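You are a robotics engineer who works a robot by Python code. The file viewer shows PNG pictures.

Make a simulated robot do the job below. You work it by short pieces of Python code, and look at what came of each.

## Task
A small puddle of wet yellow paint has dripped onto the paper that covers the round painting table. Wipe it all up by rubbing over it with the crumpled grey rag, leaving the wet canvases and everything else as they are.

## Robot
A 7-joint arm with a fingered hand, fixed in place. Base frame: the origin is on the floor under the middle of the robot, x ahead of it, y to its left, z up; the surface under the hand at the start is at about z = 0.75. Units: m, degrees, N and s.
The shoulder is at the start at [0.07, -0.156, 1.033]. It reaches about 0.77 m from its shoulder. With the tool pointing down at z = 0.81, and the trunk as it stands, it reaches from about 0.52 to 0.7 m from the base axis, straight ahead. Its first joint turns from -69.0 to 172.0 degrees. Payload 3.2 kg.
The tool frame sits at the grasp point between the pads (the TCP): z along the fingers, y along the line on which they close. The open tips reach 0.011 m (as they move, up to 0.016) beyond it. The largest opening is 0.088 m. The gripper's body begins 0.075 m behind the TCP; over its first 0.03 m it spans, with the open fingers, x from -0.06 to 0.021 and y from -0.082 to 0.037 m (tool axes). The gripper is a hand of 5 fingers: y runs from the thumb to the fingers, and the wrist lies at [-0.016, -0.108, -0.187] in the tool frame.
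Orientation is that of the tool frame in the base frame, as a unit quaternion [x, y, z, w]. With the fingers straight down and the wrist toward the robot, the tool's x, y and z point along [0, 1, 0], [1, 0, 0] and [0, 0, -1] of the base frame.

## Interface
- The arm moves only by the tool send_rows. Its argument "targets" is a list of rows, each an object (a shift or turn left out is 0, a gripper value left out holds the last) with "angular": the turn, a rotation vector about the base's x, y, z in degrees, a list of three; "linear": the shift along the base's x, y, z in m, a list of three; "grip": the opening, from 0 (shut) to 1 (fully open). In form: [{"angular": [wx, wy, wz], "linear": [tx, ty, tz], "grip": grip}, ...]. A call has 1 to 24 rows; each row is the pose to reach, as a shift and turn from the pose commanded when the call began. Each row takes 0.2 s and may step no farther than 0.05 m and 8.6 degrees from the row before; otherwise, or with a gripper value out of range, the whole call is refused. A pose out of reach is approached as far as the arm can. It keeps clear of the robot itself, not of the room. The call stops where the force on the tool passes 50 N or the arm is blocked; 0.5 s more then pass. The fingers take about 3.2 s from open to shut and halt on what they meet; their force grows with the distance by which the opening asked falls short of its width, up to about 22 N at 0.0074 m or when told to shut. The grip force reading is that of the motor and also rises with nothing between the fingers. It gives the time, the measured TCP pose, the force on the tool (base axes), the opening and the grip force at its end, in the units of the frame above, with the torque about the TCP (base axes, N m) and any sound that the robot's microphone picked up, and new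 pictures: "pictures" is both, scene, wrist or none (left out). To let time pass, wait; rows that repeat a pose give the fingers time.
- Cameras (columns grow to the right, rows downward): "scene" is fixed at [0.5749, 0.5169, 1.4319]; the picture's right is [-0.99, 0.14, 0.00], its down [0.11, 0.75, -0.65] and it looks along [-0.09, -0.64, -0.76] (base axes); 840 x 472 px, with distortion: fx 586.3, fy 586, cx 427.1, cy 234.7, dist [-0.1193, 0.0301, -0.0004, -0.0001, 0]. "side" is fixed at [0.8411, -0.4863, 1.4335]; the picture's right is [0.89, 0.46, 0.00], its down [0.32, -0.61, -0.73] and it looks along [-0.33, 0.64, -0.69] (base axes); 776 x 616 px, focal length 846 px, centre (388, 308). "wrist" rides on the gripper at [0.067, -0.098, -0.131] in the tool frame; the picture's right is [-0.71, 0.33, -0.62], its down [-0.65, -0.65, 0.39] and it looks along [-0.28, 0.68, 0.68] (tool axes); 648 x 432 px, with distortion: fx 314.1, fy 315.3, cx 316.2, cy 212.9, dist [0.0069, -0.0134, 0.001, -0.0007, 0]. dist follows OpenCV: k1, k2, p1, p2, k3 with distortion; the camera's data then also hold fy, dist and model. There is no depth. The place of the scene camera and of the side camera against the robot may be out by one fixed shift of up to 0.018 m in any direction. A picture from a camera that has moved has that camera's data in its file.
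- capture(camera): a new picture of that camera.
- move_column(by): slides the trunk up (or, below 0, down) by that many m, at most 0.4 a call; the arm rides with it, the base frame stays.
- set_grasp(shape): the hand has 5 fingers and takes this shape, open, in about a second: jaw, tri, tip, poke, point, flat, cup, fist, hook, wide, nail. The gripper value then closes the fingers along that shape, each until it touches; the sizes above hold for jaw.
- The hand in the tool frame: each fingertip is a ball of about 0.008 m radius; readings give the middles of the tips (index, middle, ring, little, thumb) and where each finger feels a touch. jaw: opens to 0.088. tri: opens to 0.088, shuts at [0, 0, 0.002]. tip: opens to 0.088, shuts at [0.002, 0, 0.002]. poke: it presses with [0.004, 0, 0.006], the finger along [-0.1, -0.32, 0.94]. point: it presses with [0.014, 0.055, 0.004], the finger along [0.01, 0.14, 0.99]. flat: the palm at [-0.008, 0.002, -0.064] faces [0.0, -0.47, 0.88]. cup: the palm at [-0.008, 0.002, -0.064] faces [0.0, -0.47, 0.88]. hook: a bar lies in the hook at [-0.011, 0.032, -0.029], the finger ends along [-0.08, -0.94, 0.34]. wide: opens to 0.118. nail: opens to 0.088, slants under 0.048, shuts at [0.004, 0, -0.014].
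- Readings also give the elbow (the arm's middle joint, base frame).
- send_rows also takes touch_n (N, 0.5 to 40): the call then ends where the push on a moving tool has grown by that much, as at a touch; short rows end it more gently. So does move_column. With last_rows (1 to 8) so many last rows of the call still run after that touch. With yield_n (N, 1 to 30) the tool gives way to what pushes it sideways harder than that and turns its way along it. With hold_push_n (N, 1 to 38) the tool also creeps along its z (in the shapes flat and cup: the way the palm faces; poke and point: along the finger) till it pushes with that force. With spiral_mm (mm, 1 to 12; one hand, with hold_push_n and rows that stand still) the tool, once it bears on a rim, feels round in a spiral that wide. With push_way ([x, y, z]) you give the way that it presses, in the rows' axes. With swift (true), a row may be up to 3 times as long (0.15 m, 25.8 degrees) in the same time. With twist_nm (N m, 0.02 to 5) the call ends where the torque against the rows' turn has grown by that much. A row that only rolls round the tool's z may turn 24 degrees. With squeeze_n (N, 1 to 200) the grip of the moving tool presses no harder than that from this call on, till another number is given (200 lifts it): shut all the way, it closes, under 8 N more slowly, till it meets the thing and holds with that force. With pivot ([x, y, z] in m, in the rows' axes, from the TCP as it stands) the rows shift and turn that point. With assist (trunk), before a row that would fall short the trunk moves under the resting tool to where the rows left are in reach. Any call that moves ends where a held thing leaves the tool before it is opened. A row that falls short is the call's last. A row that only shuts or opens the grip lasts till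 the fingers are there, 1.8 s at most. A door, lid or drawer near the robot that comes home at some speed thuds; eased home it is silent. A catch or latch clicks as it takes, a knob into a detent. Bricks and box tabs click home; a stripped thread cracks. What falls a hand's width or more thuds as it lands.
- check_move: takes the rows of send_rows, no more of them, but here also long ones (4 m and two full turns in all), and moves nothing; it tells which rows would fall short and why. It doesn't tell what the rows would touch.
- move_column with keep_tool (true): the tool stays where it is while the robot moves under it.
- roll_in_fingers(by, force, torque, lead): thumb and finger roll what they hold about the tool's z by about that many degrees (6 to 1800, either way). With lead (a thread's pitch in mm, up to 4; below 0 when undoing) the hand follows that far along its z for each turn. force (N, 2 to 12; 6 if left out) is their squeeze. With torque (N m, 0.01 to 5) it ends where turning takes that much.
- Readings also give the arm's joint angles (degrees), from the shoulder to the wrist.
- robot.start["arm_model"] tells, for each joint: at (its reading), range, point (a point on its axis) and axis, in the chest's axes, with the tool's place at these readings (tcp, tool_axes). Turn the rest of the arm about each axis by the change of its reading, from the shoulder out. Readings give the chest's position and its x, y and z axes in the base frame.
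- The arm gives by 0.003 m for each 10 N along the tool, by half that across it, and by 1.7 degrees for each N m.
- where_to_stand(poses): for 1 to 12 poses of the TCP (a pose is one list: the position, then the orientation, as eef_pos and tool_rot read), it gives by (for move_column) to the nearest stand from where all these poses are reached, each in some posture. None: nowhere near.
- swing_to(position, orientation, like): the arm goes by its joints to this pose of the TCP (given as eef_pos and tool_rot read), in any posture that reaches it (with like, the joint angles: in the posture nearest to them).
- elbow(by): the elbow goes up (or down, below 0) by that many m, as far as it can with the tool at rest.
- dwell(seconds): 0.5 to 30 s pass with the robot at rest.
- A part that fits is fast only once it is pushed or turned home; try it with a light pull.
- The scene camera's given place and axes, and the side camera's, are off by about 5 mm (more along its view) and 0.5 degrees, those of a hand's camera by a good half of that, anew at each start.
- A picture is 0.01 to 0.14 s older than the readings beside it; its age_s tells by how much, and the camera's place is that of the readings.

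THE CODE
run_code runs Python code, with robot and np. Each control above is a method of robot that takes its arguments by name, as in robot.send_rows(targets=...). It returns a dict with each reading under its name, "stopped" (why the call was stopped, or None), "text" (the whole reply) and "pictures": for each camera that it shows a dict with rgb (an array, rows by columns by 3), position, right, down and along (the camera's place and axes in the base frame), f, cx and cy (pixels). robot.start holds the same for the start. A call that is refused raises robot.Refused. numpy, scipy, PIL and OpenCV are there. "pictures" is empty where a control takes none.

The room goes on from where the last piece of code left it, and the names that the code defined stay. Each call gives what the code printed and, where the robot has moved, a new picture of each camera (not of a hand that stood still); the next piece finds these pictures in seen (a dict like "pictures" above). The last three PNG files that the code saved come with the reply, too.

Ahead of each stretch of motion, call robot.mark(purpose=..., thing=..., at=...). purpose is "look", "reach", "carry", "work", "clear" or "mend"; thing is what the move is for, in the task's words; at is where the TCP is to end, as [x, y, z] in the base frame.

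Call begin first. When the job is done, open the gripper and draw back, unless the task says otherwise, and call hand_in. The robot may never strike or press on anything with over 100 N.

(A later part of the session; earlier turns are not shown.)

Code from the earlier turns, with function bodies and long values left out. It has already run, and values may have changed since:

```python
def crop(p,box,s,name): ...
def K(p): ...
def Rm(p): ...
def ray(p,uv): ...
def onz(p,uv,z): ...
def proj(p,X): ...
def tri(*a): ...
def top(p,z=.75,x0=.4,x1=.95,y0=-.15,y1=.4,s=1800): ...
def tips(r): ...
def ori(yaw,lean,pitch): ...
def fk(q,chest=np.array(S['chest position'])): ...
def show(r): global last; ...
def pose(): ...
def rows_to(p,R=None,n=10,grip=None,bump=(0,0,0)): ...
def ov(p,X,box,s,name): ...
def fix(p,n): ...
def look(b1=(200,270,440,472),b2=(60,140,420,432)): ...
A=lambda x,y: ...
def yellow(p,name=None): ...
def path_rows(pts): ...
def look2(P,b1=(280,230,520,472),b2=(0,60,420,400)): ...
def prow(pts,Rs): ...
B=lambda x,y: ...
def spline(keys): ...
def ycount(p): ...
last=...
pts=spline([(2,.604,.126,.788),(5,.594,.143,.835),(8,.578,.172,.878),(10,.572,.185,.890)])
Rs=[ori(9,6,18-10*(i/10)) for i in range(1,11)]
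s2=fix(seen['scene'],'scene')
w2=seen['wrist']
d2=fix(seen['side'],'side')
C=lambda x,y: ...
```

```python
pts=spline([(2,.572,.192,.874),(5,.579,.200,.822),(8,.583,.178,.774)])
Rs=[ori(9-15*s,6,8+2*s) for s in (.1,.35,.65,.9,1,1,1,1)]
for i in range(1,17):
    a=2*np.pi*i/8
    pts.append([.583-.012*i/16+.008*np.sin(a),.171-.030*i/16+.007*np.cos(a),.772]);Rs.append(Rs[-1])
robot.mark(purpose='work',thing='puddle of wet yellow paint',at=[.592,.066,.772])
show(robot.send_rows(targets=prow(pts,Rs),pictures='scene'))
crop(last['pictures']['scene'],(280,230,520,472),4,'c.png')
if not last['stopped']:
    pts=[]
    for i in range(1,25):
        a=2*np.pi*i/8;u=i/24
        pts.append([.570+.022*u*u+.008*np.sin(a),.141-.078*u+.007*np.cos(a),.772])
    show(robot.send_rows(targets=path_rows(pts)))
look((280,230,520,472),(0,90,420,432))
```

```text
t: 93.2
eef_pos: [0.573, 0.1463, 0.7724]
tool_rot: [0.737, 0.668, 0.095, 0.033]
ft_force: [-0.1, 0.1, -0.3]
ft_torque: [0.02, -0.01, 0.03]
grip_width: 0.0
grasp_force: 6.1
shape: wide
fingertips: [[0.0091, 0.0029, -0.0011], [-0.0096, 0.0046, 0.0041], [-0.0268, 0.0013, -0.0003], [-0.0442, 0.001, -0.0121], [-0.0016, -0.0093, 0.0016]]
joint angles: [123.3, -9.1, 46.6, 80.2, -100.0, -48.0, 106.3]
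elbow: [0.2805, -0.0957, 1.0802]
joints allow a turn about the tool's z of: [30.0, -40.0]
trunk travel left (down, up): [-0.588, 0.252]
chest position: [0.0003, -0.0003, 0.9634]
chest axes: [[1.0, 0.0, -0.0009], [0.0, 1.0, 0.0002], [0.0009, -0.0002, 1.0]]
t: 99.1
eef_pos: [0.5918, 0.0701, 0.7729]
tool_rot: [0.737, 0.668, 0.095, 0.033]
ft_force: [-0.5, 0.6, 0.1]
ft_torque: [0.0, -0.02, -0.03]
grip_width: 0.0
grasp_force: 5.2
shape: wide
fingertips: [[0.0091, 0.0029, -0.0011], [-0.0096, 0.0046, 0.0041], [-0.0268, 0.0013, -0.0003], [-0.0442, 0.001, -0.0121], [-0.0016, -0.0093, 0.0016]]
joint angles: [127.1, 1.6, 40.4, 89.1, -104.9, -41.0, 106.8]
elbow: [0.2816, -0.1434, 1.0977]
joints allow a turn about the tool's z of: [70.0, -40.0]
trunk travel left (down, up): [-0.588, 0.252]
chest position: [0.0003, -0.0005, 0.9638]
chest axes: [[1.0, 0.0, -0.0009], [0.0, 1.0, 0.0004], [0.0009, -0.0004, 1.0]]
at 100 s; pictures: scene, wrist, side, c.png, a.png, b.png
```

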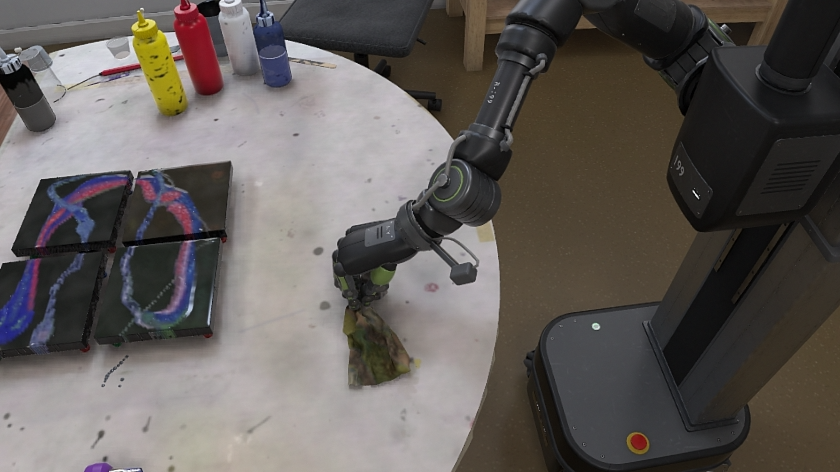

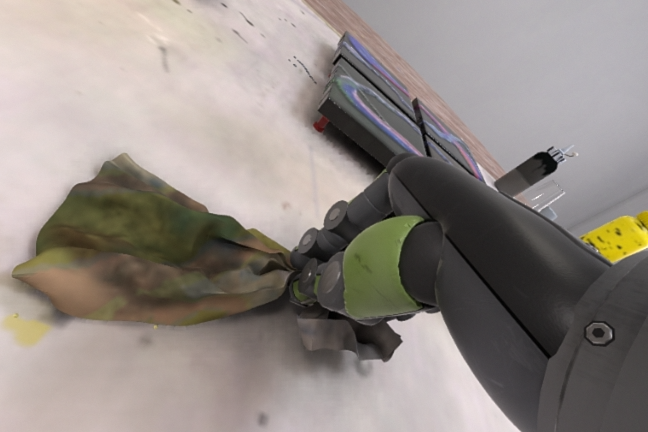

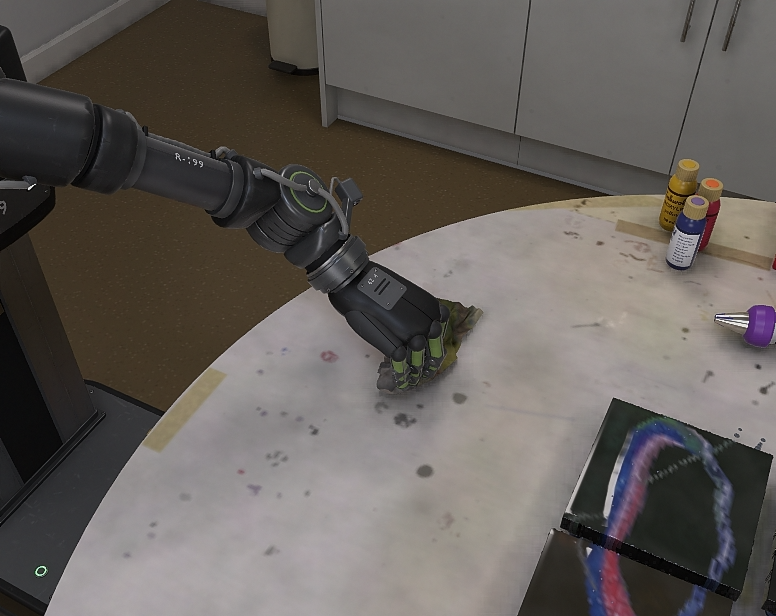

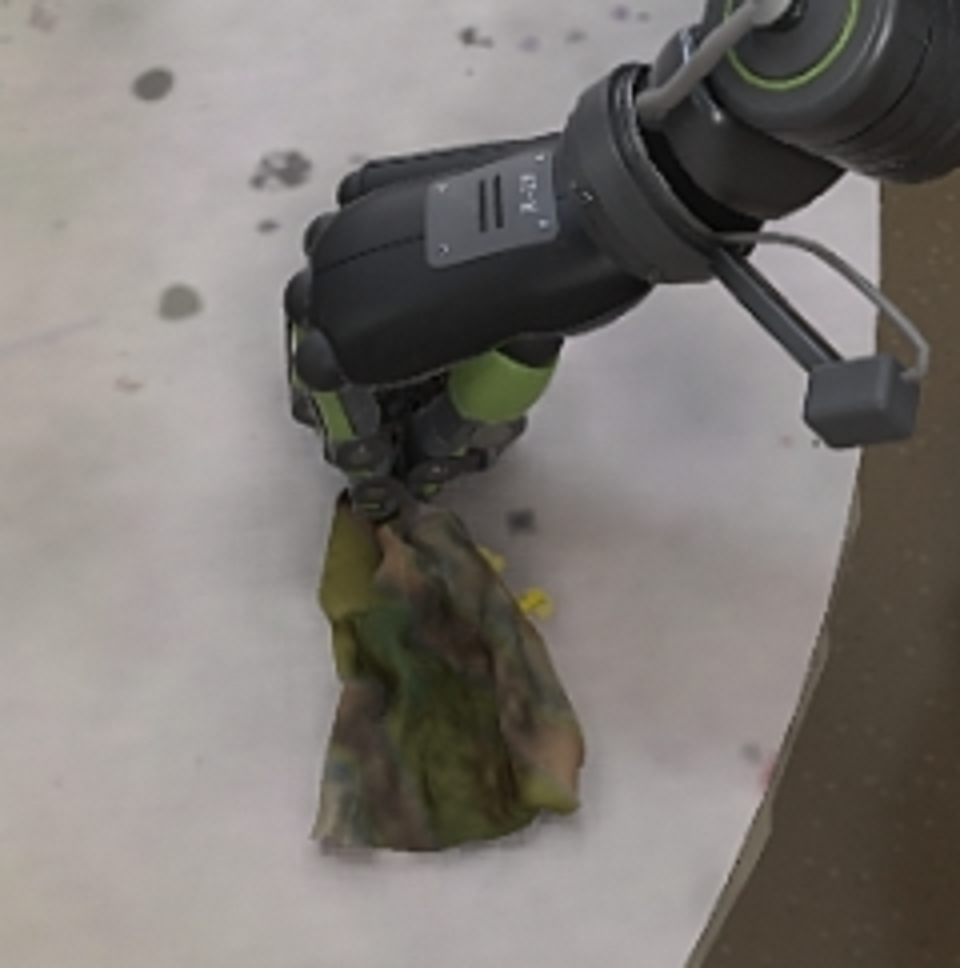

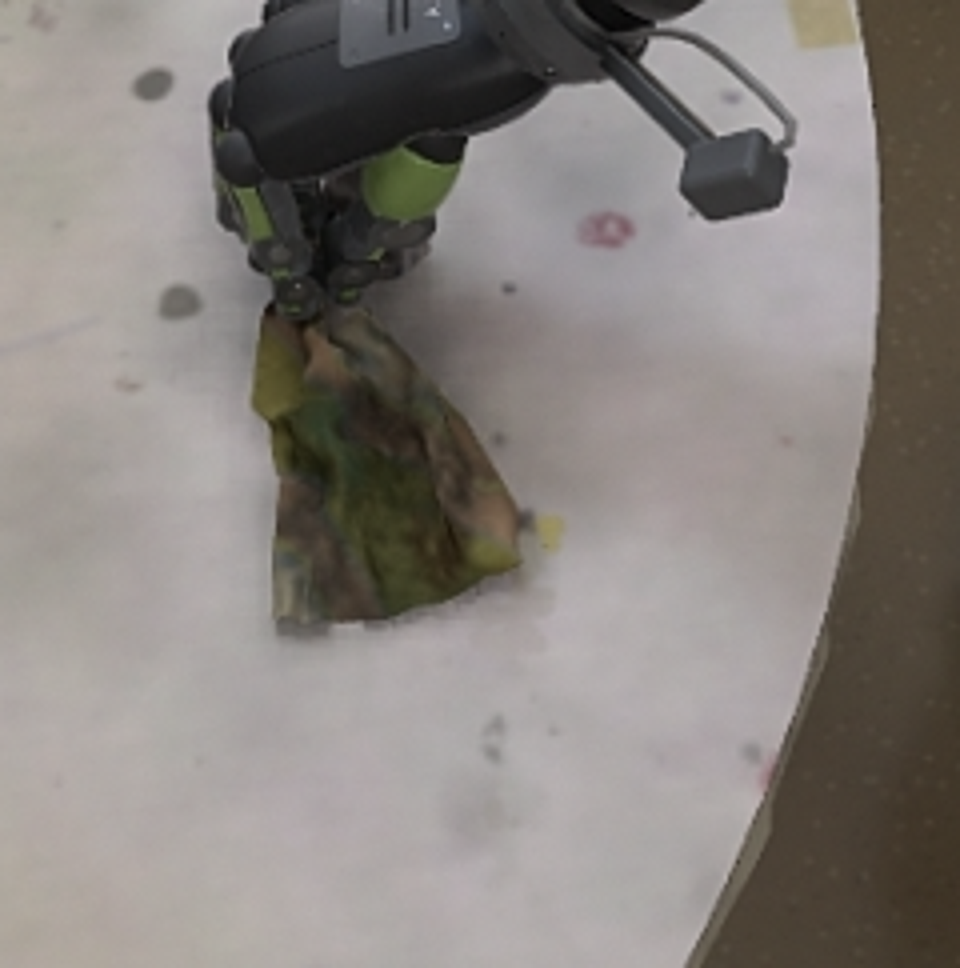

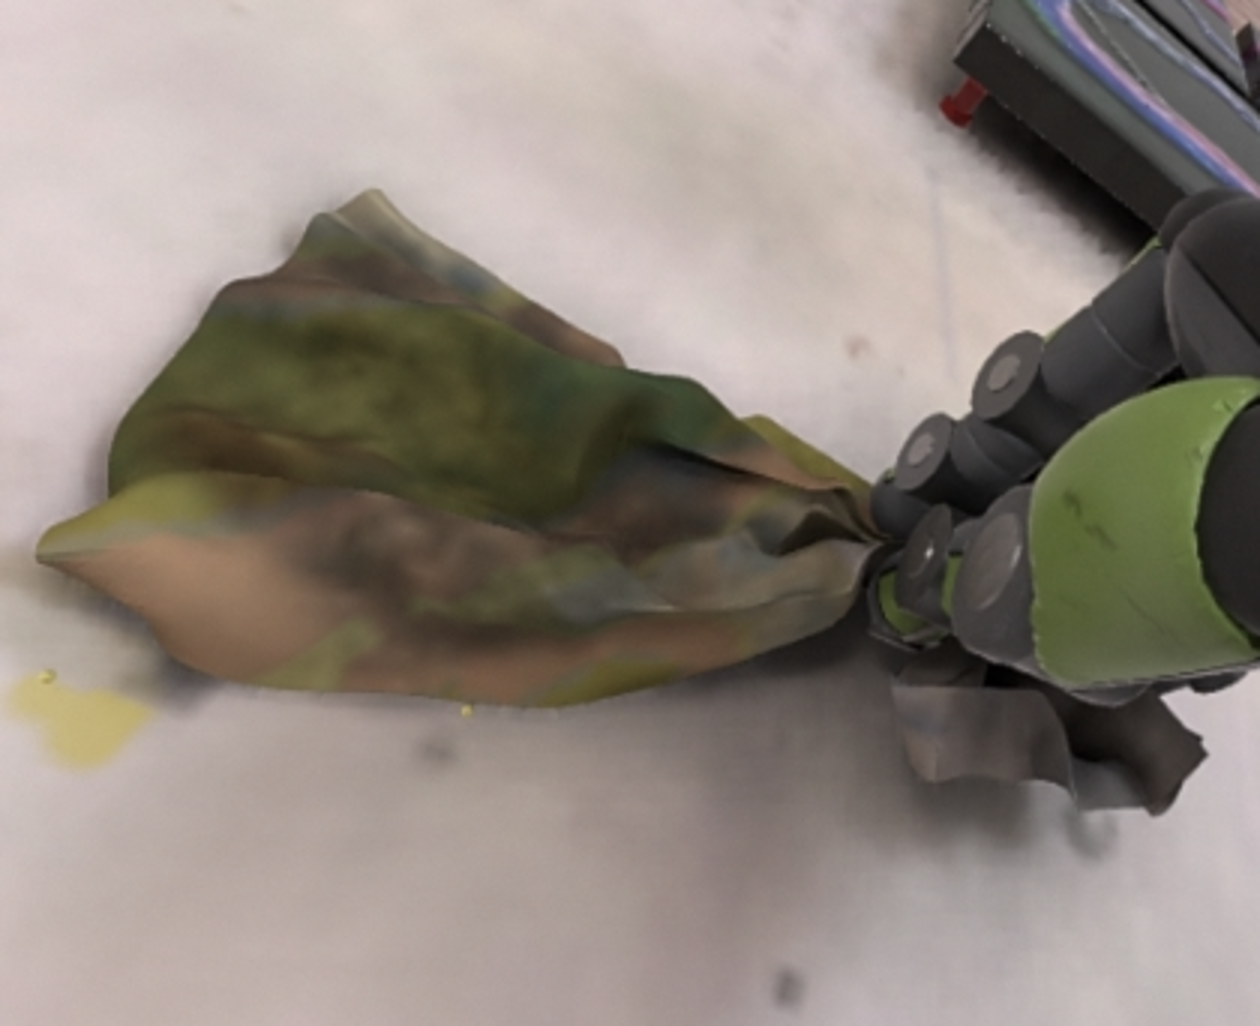

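```python
w2=seen['wrist'];print(onz(w2,B(80,720),.751),onz(w2,B(466,711),.751))
pts=spline([(2,.591,.074,.790),(5,.582,.096,.848),(8,.553,.110,.852),(10,.545,.107,.822),(13,.545,.086,.773)])
robot.mark(purpose='work',thing='puddle of wet yellow paint',at=[.545,.083,.771])
for i in range(1,12):
    a=2*np.pi*i/8
    pts.append([.545+.008*np.sin(a),.079+.008*np.cos(a),.771])
print(robot.check_move(targets=path_rows(pts))['text'])
show(robot.send_rows(targets=path_rows(pts)))
if not last['stopped']:
    pts=[[.545+.009*np.sin(2*np.pi*i/8),.079+.009*np.cos(2*np.pi*i/8),.771] for i in range(12,29)]
    show(robot.send_rows(targets=path_rows(pts)))
look((280,230,520,472),(0,90,420,432))
```

```text
[0.51971546 0.1596341  0.751     ] [0.53824801 0.12421105 0.751     ]
every row is in reach
fingertips at the last pose, as now bent (base frame): [[0.554, 0.082, 0.772], [0.556, 0.064, 0.766], [0.55, 0.047, 0.767], [0.547, 0.029, 0.779], [0.542, 0.074, 0.766]]
t: 104.8
eef_pos: [0.5525, 0.0734, 0.7689]
tool_rot: [0.737, 0.668, 0.095, 0.033]
ft_force: [-0.2, -0.6, 0.9]
ft_torque: [0.0, 0.02, 0.01]
grip_width: 0.0
grasp_force: 5.8
shape: wide
fingertips: [[0.0091, 0.0029, -0.0011], [-0.0096, 0.0046, 0.0041], [-0.0268, 0.0013, -0.0003], [-0.0442, 0.001, -0.0121], [-0.0016, -0.0093, 0.0016]]
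joint angles: [132.2, 1.4, 40.8, 99.6, -108.5, -43.2, 116.3]
elbow: [0.2676, -0.146, 1.1157]
joints allow a turn about the tool's z of: [80.0, -140.0]
trunk travel left (down, up): [-0.588, 0.252]
chest position: [0.0002, -0.0005, 0.963]
chest axes: [[1.0, 0.0, -0.0008], [0.0, 1.0, 0.0004], [0.0008, -0.0004, 1.0]]
t: 108.9
eef_pos: [0.545, 0.0696, 0.7712]
tool_rot: [0.737, 0.668, 0.096, 0.033]
ft_force: [0.8, 0.2, -0.4]
ft_torque: [-0.01, -0.02, 0.0]
grip_width: 0.0
grasp_force: 5.7
shape: wide
fingertips: [[0.0091, 0.0029, -0.0011], [-0.0096, 0.0046, 0.0041], [-0.0268, 0.0013, -0.0003], [-0.0442, 0.001, -0.0121], [-0.0016, -0.0093, 0.0016]]
joint angles: [133.5, 2.6, 41.0, 102.2, -109.3, -43.7, 117.4]
elbow: [0.2655, -0.1475, 1.1183]
joints allow a turn about the tool's z of: [90.0, -140.0]
trunk travel left (down, up): [-0.588, 0.252]
chest position: [0.0001, -0.0005, 0.9633]
chest axes: [[1.0, 0.0, -0.0007], [0.0, 1.0, 0.0005], [0.0007, -0.0005, 1.0]]
at 110 s; pictures: scene, wrist, side, a.png, b.png
```

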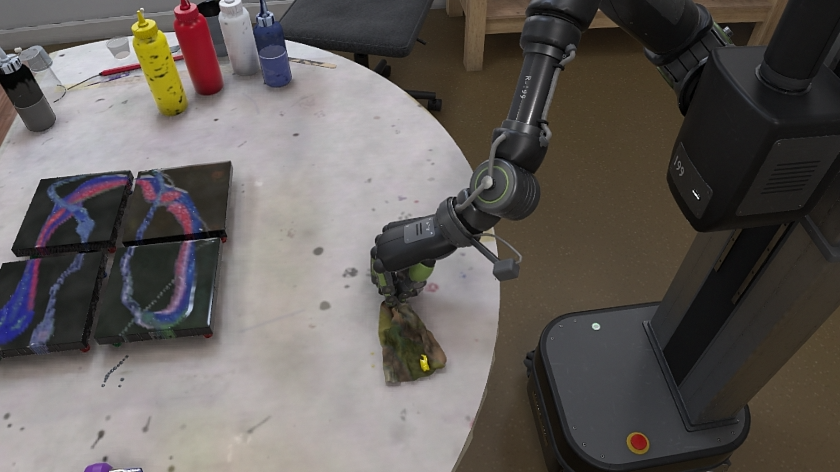

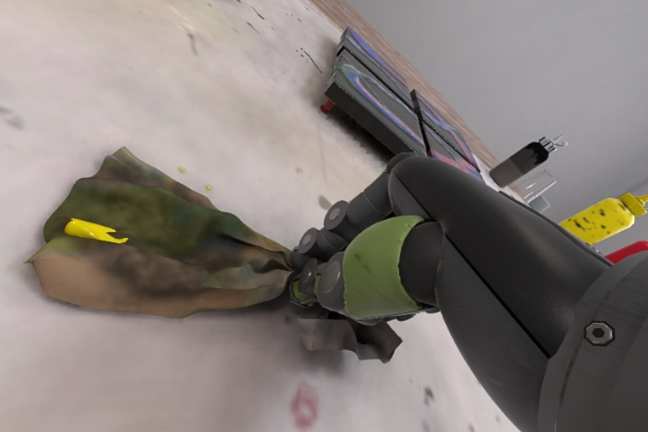

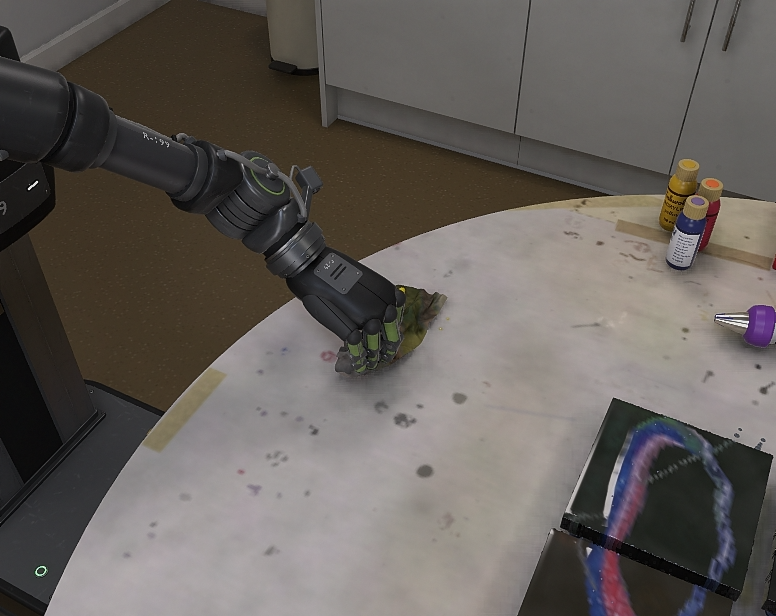

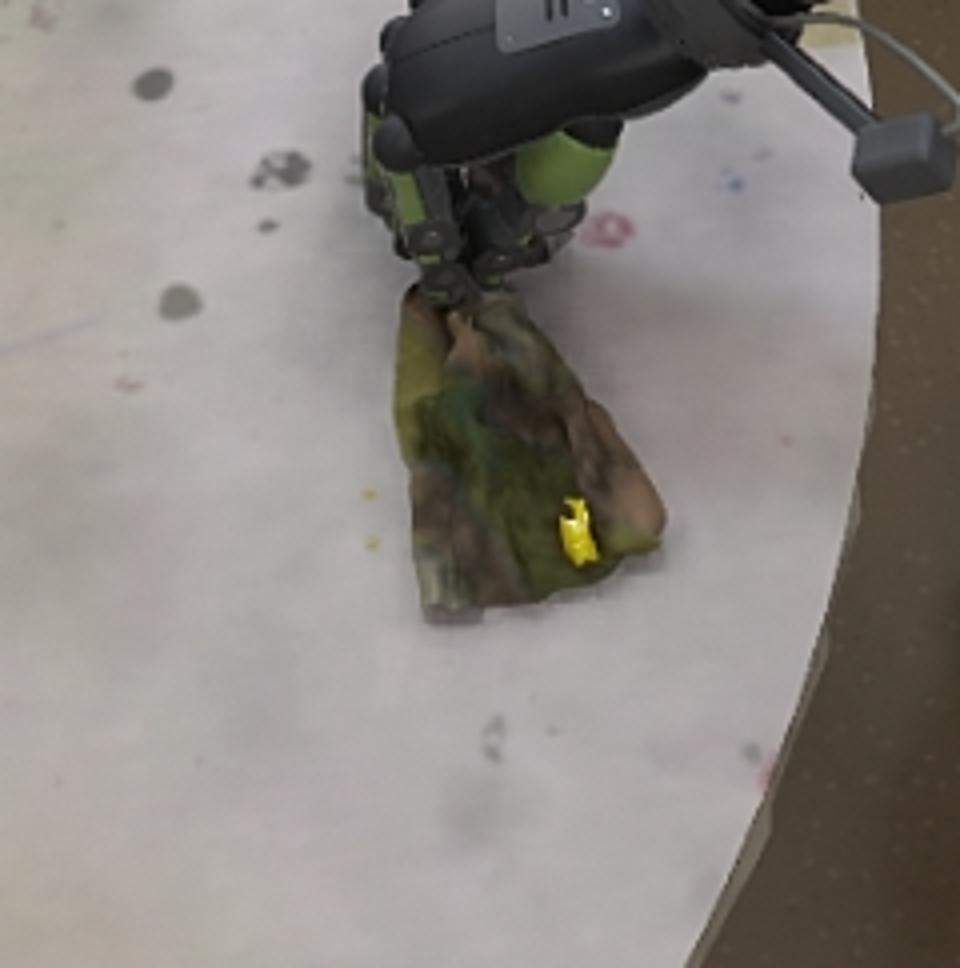

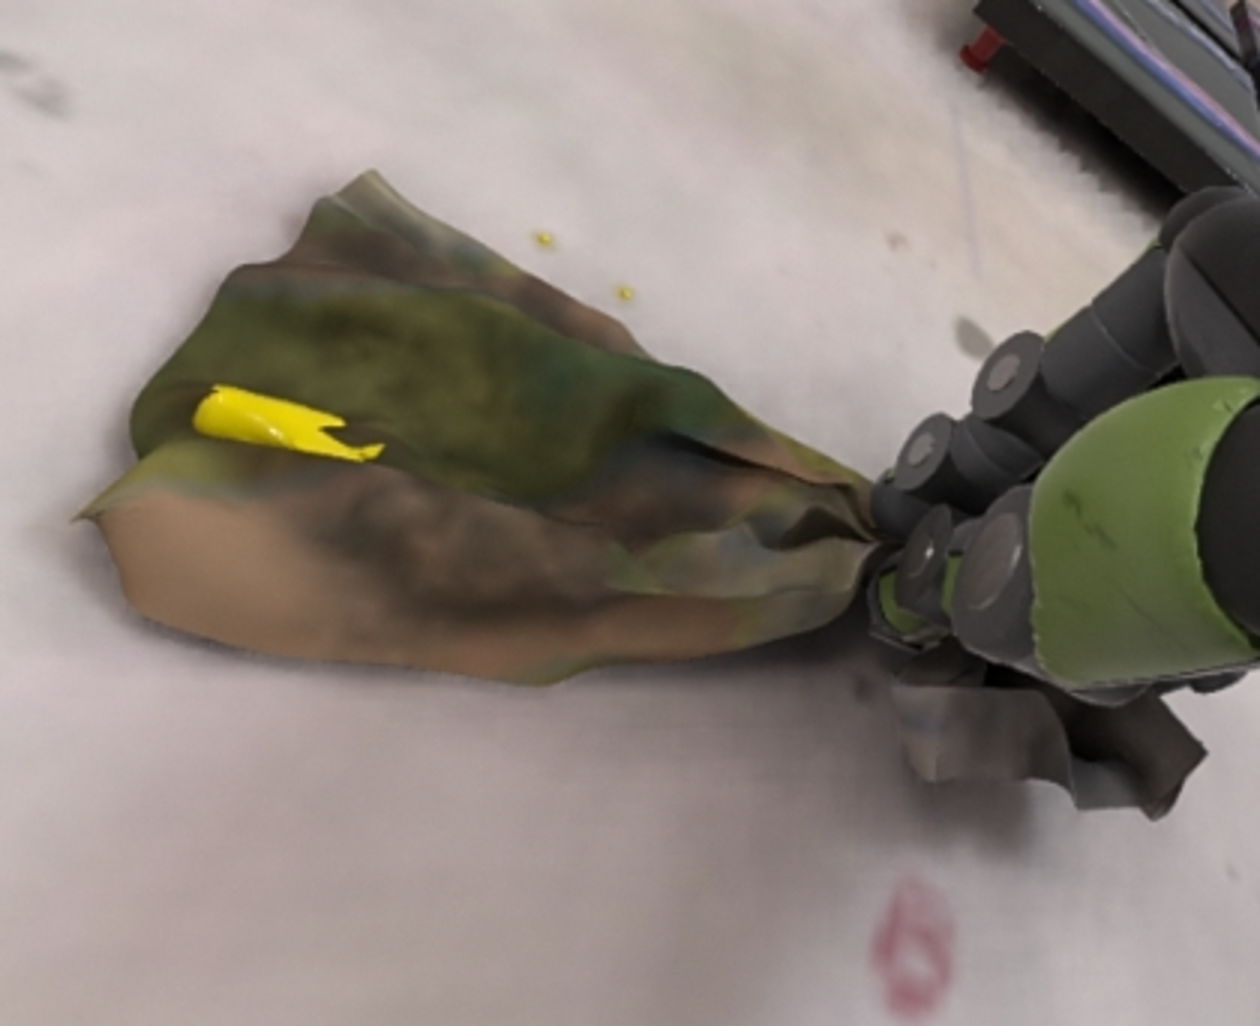

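```python
pts=spline([(3,.553,.098,.770),(6,.568,.082,.769),(9,.585,.104,.769),(12,.600,.084,.769),(15,.613,.104,.769),(18,.625,.084,.769),(21,.637,.104,.769),(24,.648,.088,.769)])
robot.mark(purpose='work',thing='puddle of wet yellow paint',at=pts[-1])
print(robot.check_move(targets=path_rows(pts))['text'])
show(robot.send_rows(targets=path_rows(pts)))
look((280,230,520,472),(0,90,420,432))
```

```text
every row is in reach
fingertips at the last pose, as now bent (base frame): [[0.65, 0.097, 0.772], [0.651, 0.079, 0.766], [0.645, 0.062, 0.767], [0.642, 0.044, 0.778], [0.638, 0.089, 0.766]]
t: 115.1
eef_pos: [0.6463, 0.0893, 0.7706]
tool_rot: [0.737, 0.668, 0.095, 0.033]
ft_force: [-1.0, 0.2, 1.1]
ft_torque: [-0.04, 0.01, -0.02]
grip_width: 0.0
grasp_force: 5.5
shape: wide
fingertips: [[0.0091, 0.0029, -0.0011], [-0.0096, 0.0046, 0.0041], [-0.0268, 0.0013, -0.0003], [-0.0442, 0.001, -0.0121], [-0.0016, -0.0093, 0.0016]]
joint angles: [117.1, -4.4, 41.4, 67.8, -95.6, -40.0, 91.6]
elbow: [0.3016, -0.1183, 1.0564]
joints allow a turn about the tool's z of: [40.0, -30.0]
trunk travel left (down, up): [-0.588, 0.252]
chest position: [0.0013, -0.0001, 0.9624]
chest axes: [[1.0, 0.0, -0.0011], [0.0, 1.0, 0.0005], [0.0011, -0.0005, 1.0]]
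at 116 s; pictures: scene, wrist, side, a.png, b.png
```

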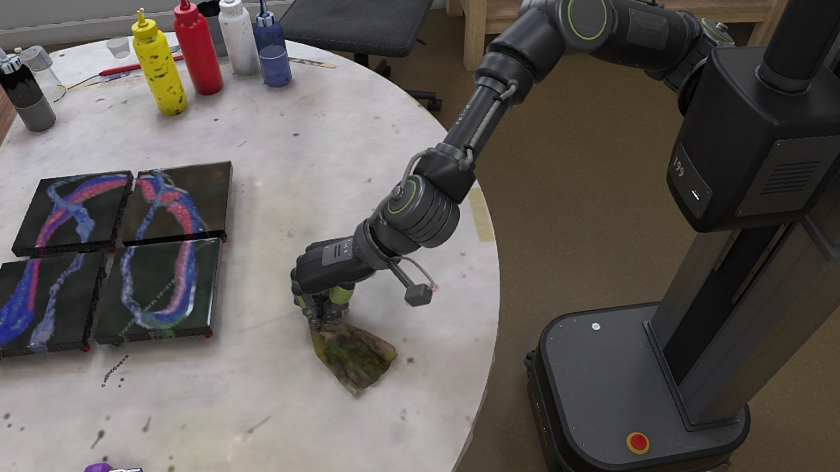

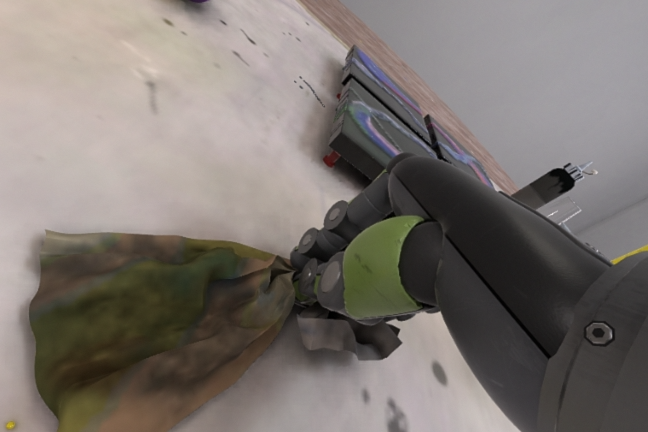

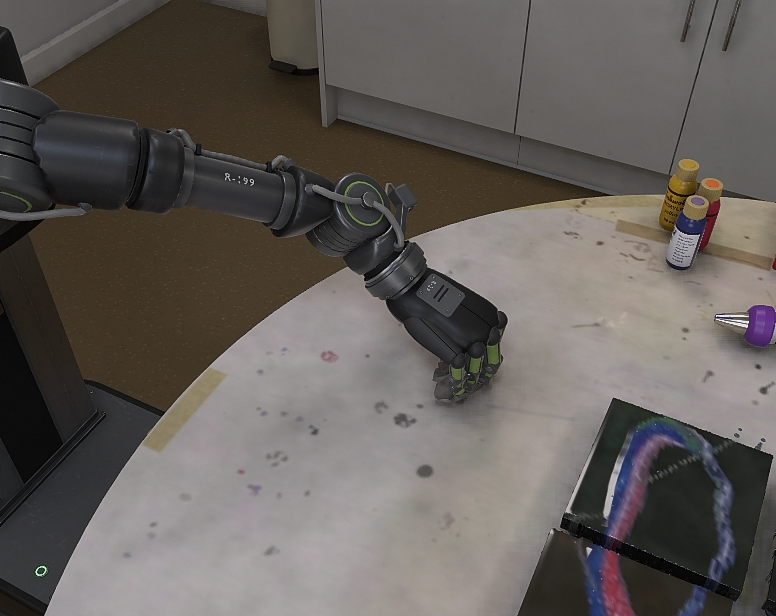

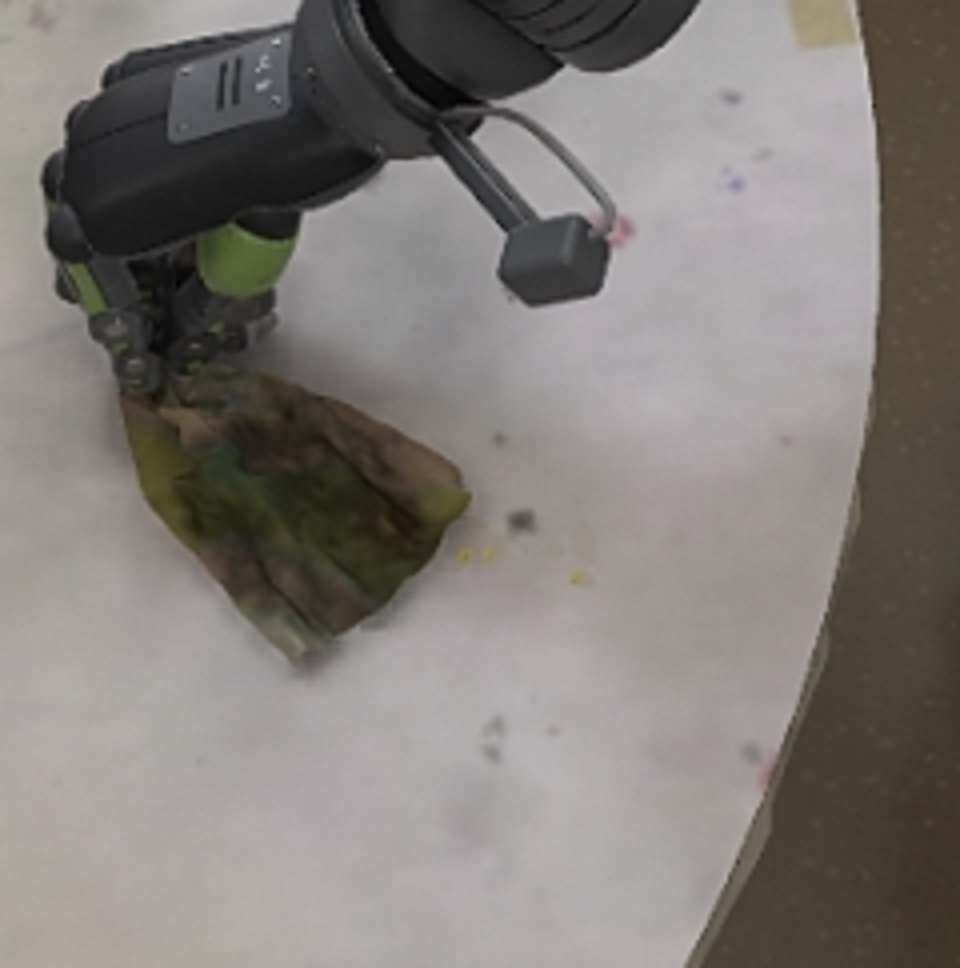

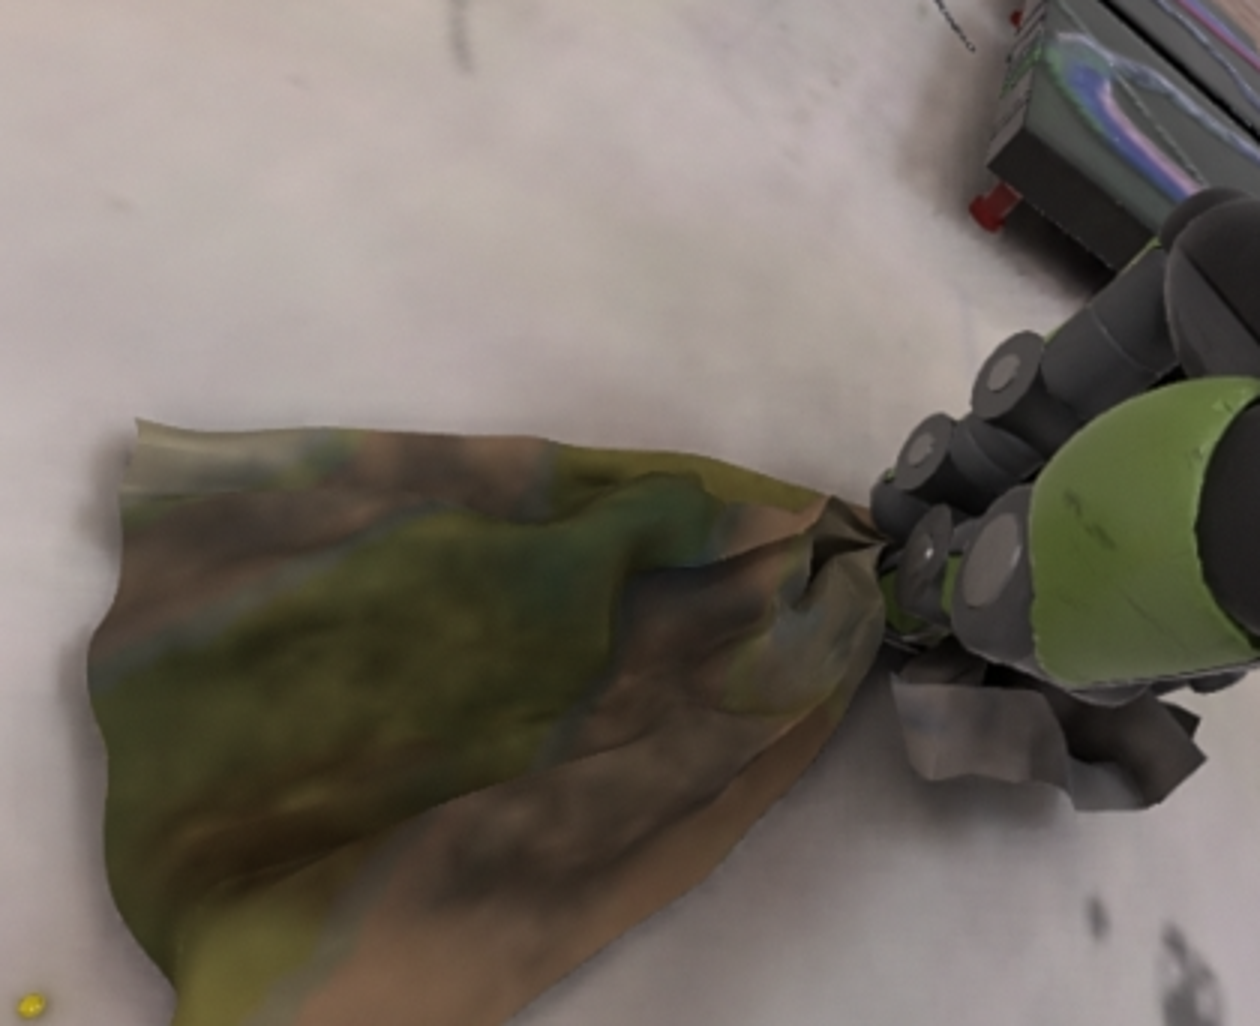

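```python
s2=fix(seen['scene'],'scene')
for u in [(465,555),(489,554),(578,578)]: print(onz(s2,A(*u),.751).round(3))
pts=spline([(4,.615,.122,.768),(7,.596,.136,.768),(10,.581,.118,.768),(13,.568,.138,.768),(16,.556,.122,.768),(19,.544,.142,.768),(22,.534,.124,.768),(24,.534,.136,.768)])
robot.mark(purpose='work',thing='puddle of wet yellow paint',at=[.575,.055,.771])
print(robot.check_move(targets=path_rows(pts))['text'])
show(robot.send_rows(targets=path_rows(pts),pictures='scene'))
crop(last['pictures']['scene'],(280,230,520,472),4,'c.png')
look((280,230,520,472),(0,90,420,432))
```

```text
[0.55  0.166 0.751]
[0.543 0.167 0.751]
[0.516 0.179 0.751]
every row is in reach
fingertips at the last pose, as now bent (base frame): [[0.538, 0.144, 0.769], [0.539, 0.126, 0.763], [0.533, 0.109, 0.765], [0.53, 0.091, 0.776], [0.526, 0.136, 0.763]]
t: 120.8
eef_pos: [0.5344, 0.1364, 0.7677]
tool_rot: [0.737, 0.668, 0.096, 0.033]
ft_force: [0.1, 0.8, -0.3]
ft_torque: [0.02, 0.02, 0.01]
grip_width: 0.0
grasp_force: 5.3
shape: wide
fingertips: [[0.0091, 0.0029, -0.0011], [-0.0096, 0.0046, 0.0041], [-0.0268, 0.0013, -0.0003], [-0.0442, 0.001, -0.0121], [-0.0016, -0.0093, 0.0016]]
joint angles: [130.1, -8.5, 45.4, 92.5, -102.2, -47.5, 116.3]
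elbow: [0.2706, -0.0991, 1.1053]
joints allow a turn about the tool's z of: [40.0, -130.0]
trunk travel left (down, up): [-0.588, 0.252]
chest position: [0.0009, 0.0002, 0.9628]
chest axes: [[1.0, 0.0, -0.0007], [0.0, 1.0, 0.0003], [0.0007, -0.0003, 1.0]]
at 121 s; pictures: scene, wrist, side, c.png, a.png, b.png
```

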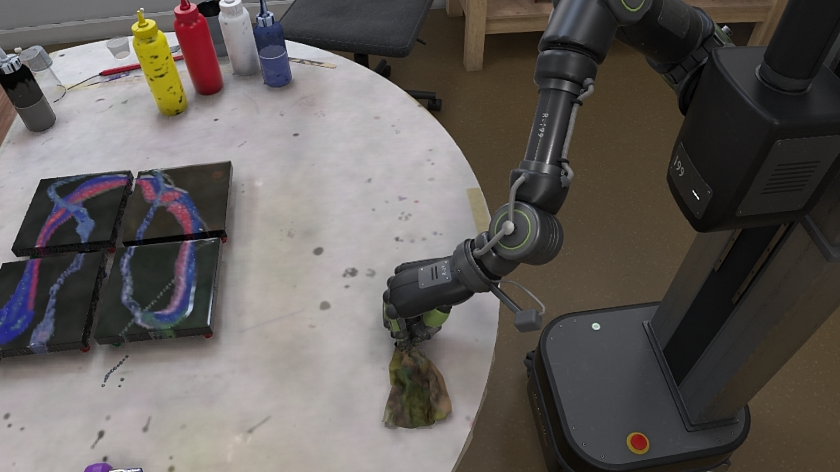

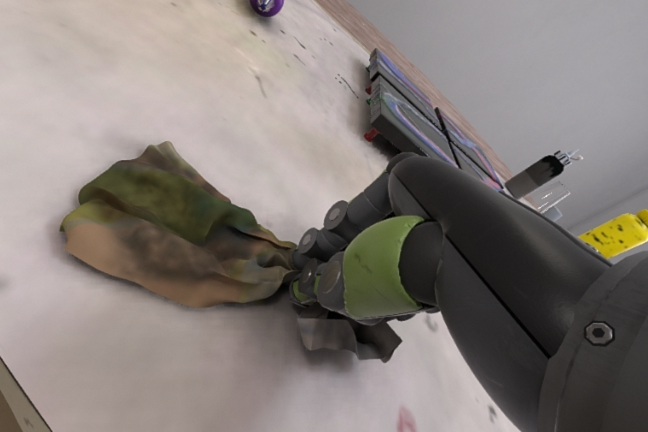

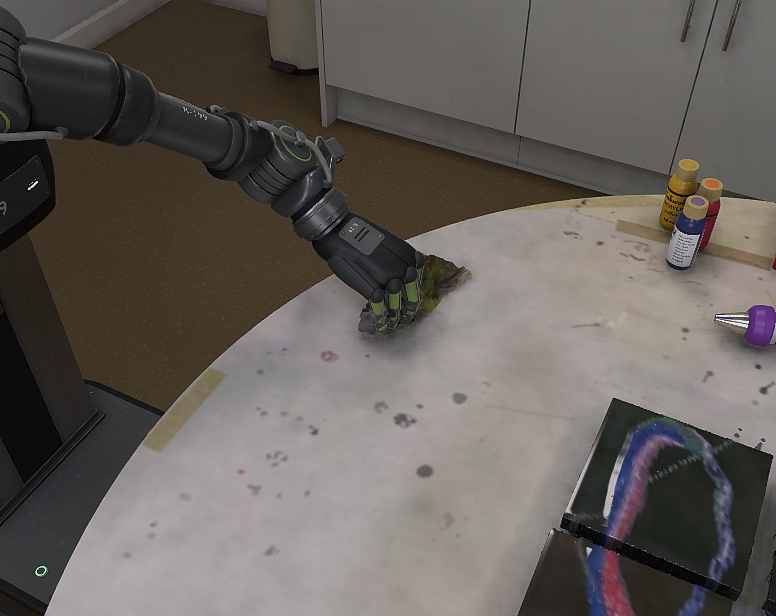

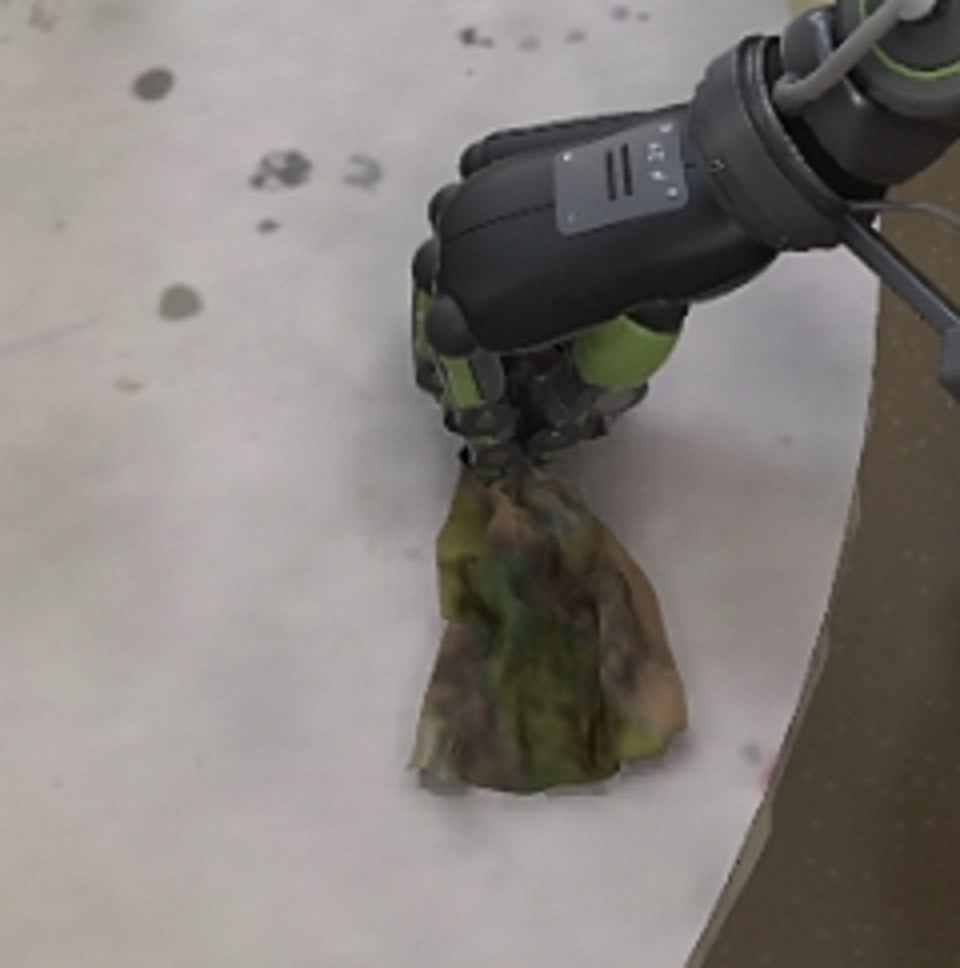

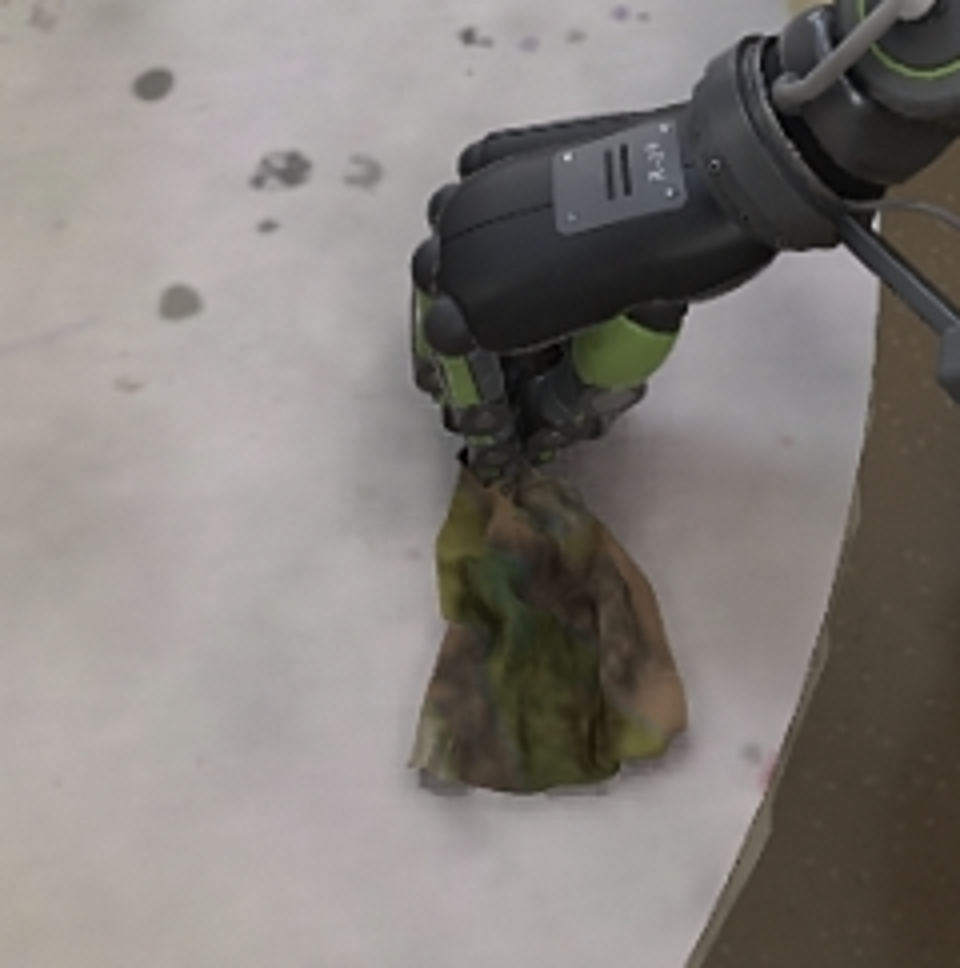

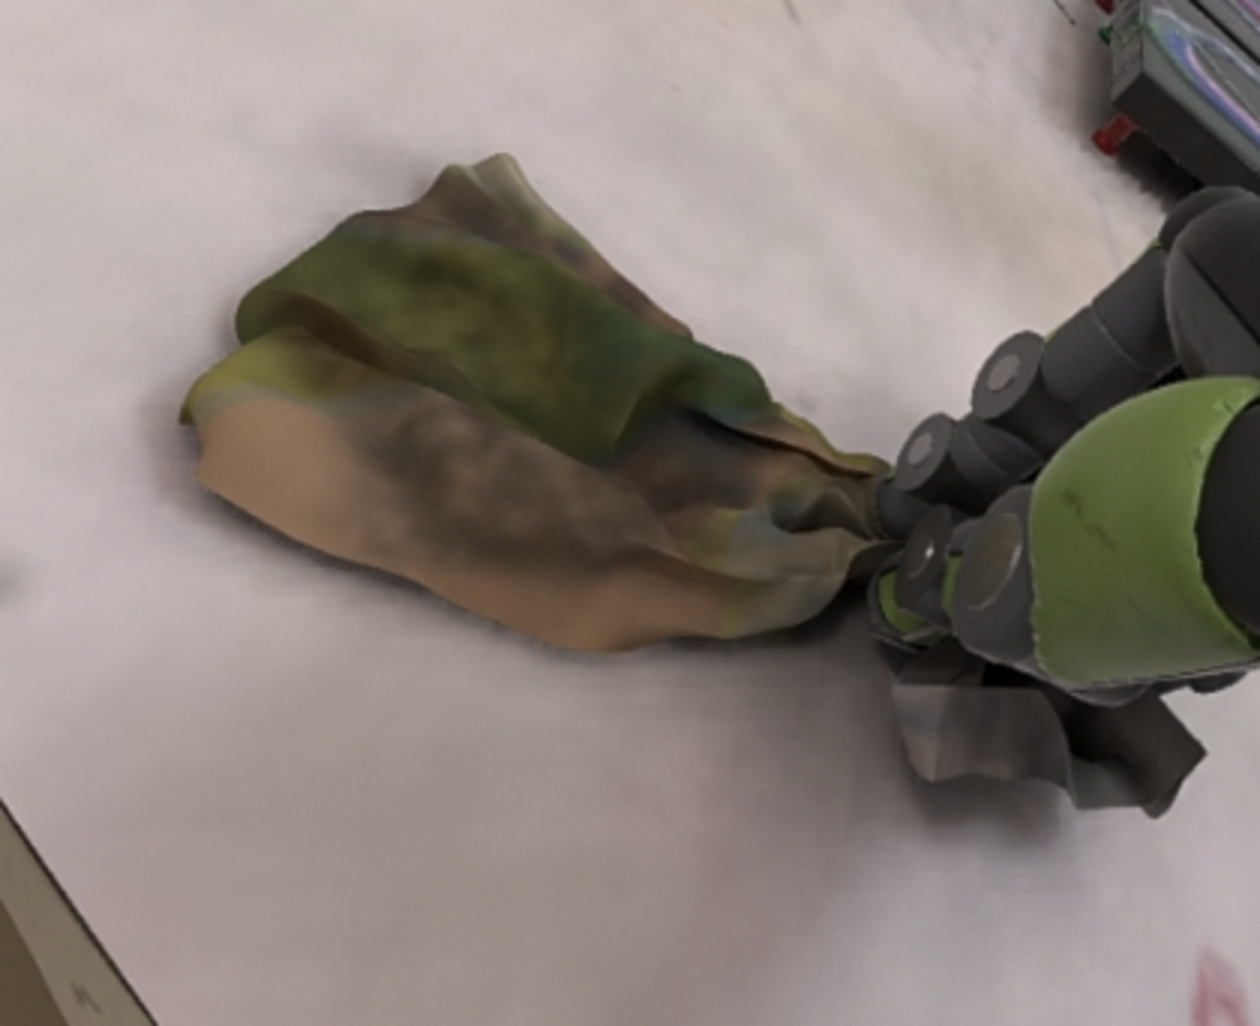

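```python
pts=spline([(3,.528,.116,.768),(6,.544,.104,.768),(9,.532,.092,.768),(12,.552,.078,.769)])
robot.mark(purpose='work',thing='puddle of wet yellow paint',at=pts[-1])
show(robot.send_rows(targets=path_rows(pts)))
pts=spline([(2,.553,.080,.786),(5,.562,.098,.846),(9,.625,.135,.872),(12,.675,.158,.860),(14,.686,.163,.850)])
ss=[0,0,.02,.06,.13,.24,.37,.5,.64,.77,.87,.94,.985,1]
Rs=[ori(-6-2*s,6+22*s,10) for s in ss]
chk=robot.check_move(targets=prow(pts,Rs))['text'];print(chk)
if 'every row' in chk:
    robot.mark(purpose='carry',thing='crumpled grey rag',at=pts[-1])
    show(robot.send_rows(targets=prow(pts,Rs)))
look((230,230,500,472),(0,90,420,432))
crop(robot.capture(camera='side')['pictures']['side'],(330,220,560,400),5,'c.png')
```

```text
t: 123.7
eef_pos: [0.5524, 0.0771, 0.768]
tool_rot: [0.737, 0.668, 0.094, 0.032]
ft_force: [0.4, 0.1, 0.4]
ft_torque: [-0.02, 0.01, 0.0]
grip_width: 0.0
grasp_force: 5.5
shape: wide
fingertips: [[0.0091, 0.0029, -0.0011], [-0.0096, 0.0046, 0.0041], [-0.0268, 0.0013, -0.0003], [-0.0442, 0.001, -0.0121], [-0.0016, -0.0093, 0.0016]]
joint angles: [132.6, 0.0, 40.2, 99.0, -107.5, -42.4, 116.6]
elbow: [0.2678, -0.1387, 1.1144]
joints allow a turn about the tool's z of: [80.0, -130.0]
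trunk travel left (down, up): [-0.588, 0.252]
chest position: [0.0014, -0.0, 0.9626]
chest axes: [[1.0, 0.0, -0.0011], [0.0, 1.0, 0.0005], [0.0011, -0.0005, 1.0]]
every row is in reach
fingertips at the last pose, as now bent (base frame): [[0.688, 0.17, 0.856], [0.691, 0.155, 0.843], [0.685, 0.139, 0.838], [0.683, 0.118, 0.842], [0.677, 0.164, 0.847]]
t: 127.0
eef_pos: [0.6848, 0.1633, 0.8491]
tool_rot: [0.714, 0.651, 0.241, -0.094]
ft_force: [0.3, -0.1, -0.4]
ft_torque: [0.01, -0.02, 0.0]
grip_width: 0.0
grasp_force: 5.0
shape: wide
fingertips: [[0.0091, 0.0029, -0.0011], [-0.0096, 0.0046, 0.0041], [-0.0268, 0.0013, -0.0003], [-0.0442, 0.001, -0.0121], [-0.0005, -0.0084, 0.0033]]
joint angles: [111.7, -6.2, 51.0, 49.8, -84.6, -30.2, 83.6]
elbow: [0.3055, -0.108, 1.0368]
joints allow a turn about the tool's z of: [20.0, -20.0]
trunk travel left (down, up): [-0.588, 0.252]
chest position: [0.0015, 0.0001, 0.9628]
chest axes: [[1.0, 0.0, -0.0012], [0.0, 1.0, 0.0004], [0.0012, -0.0004, 1.0]]
at 127 s; pictures: scene, wrist, side, a.png, b.png, c.png
```

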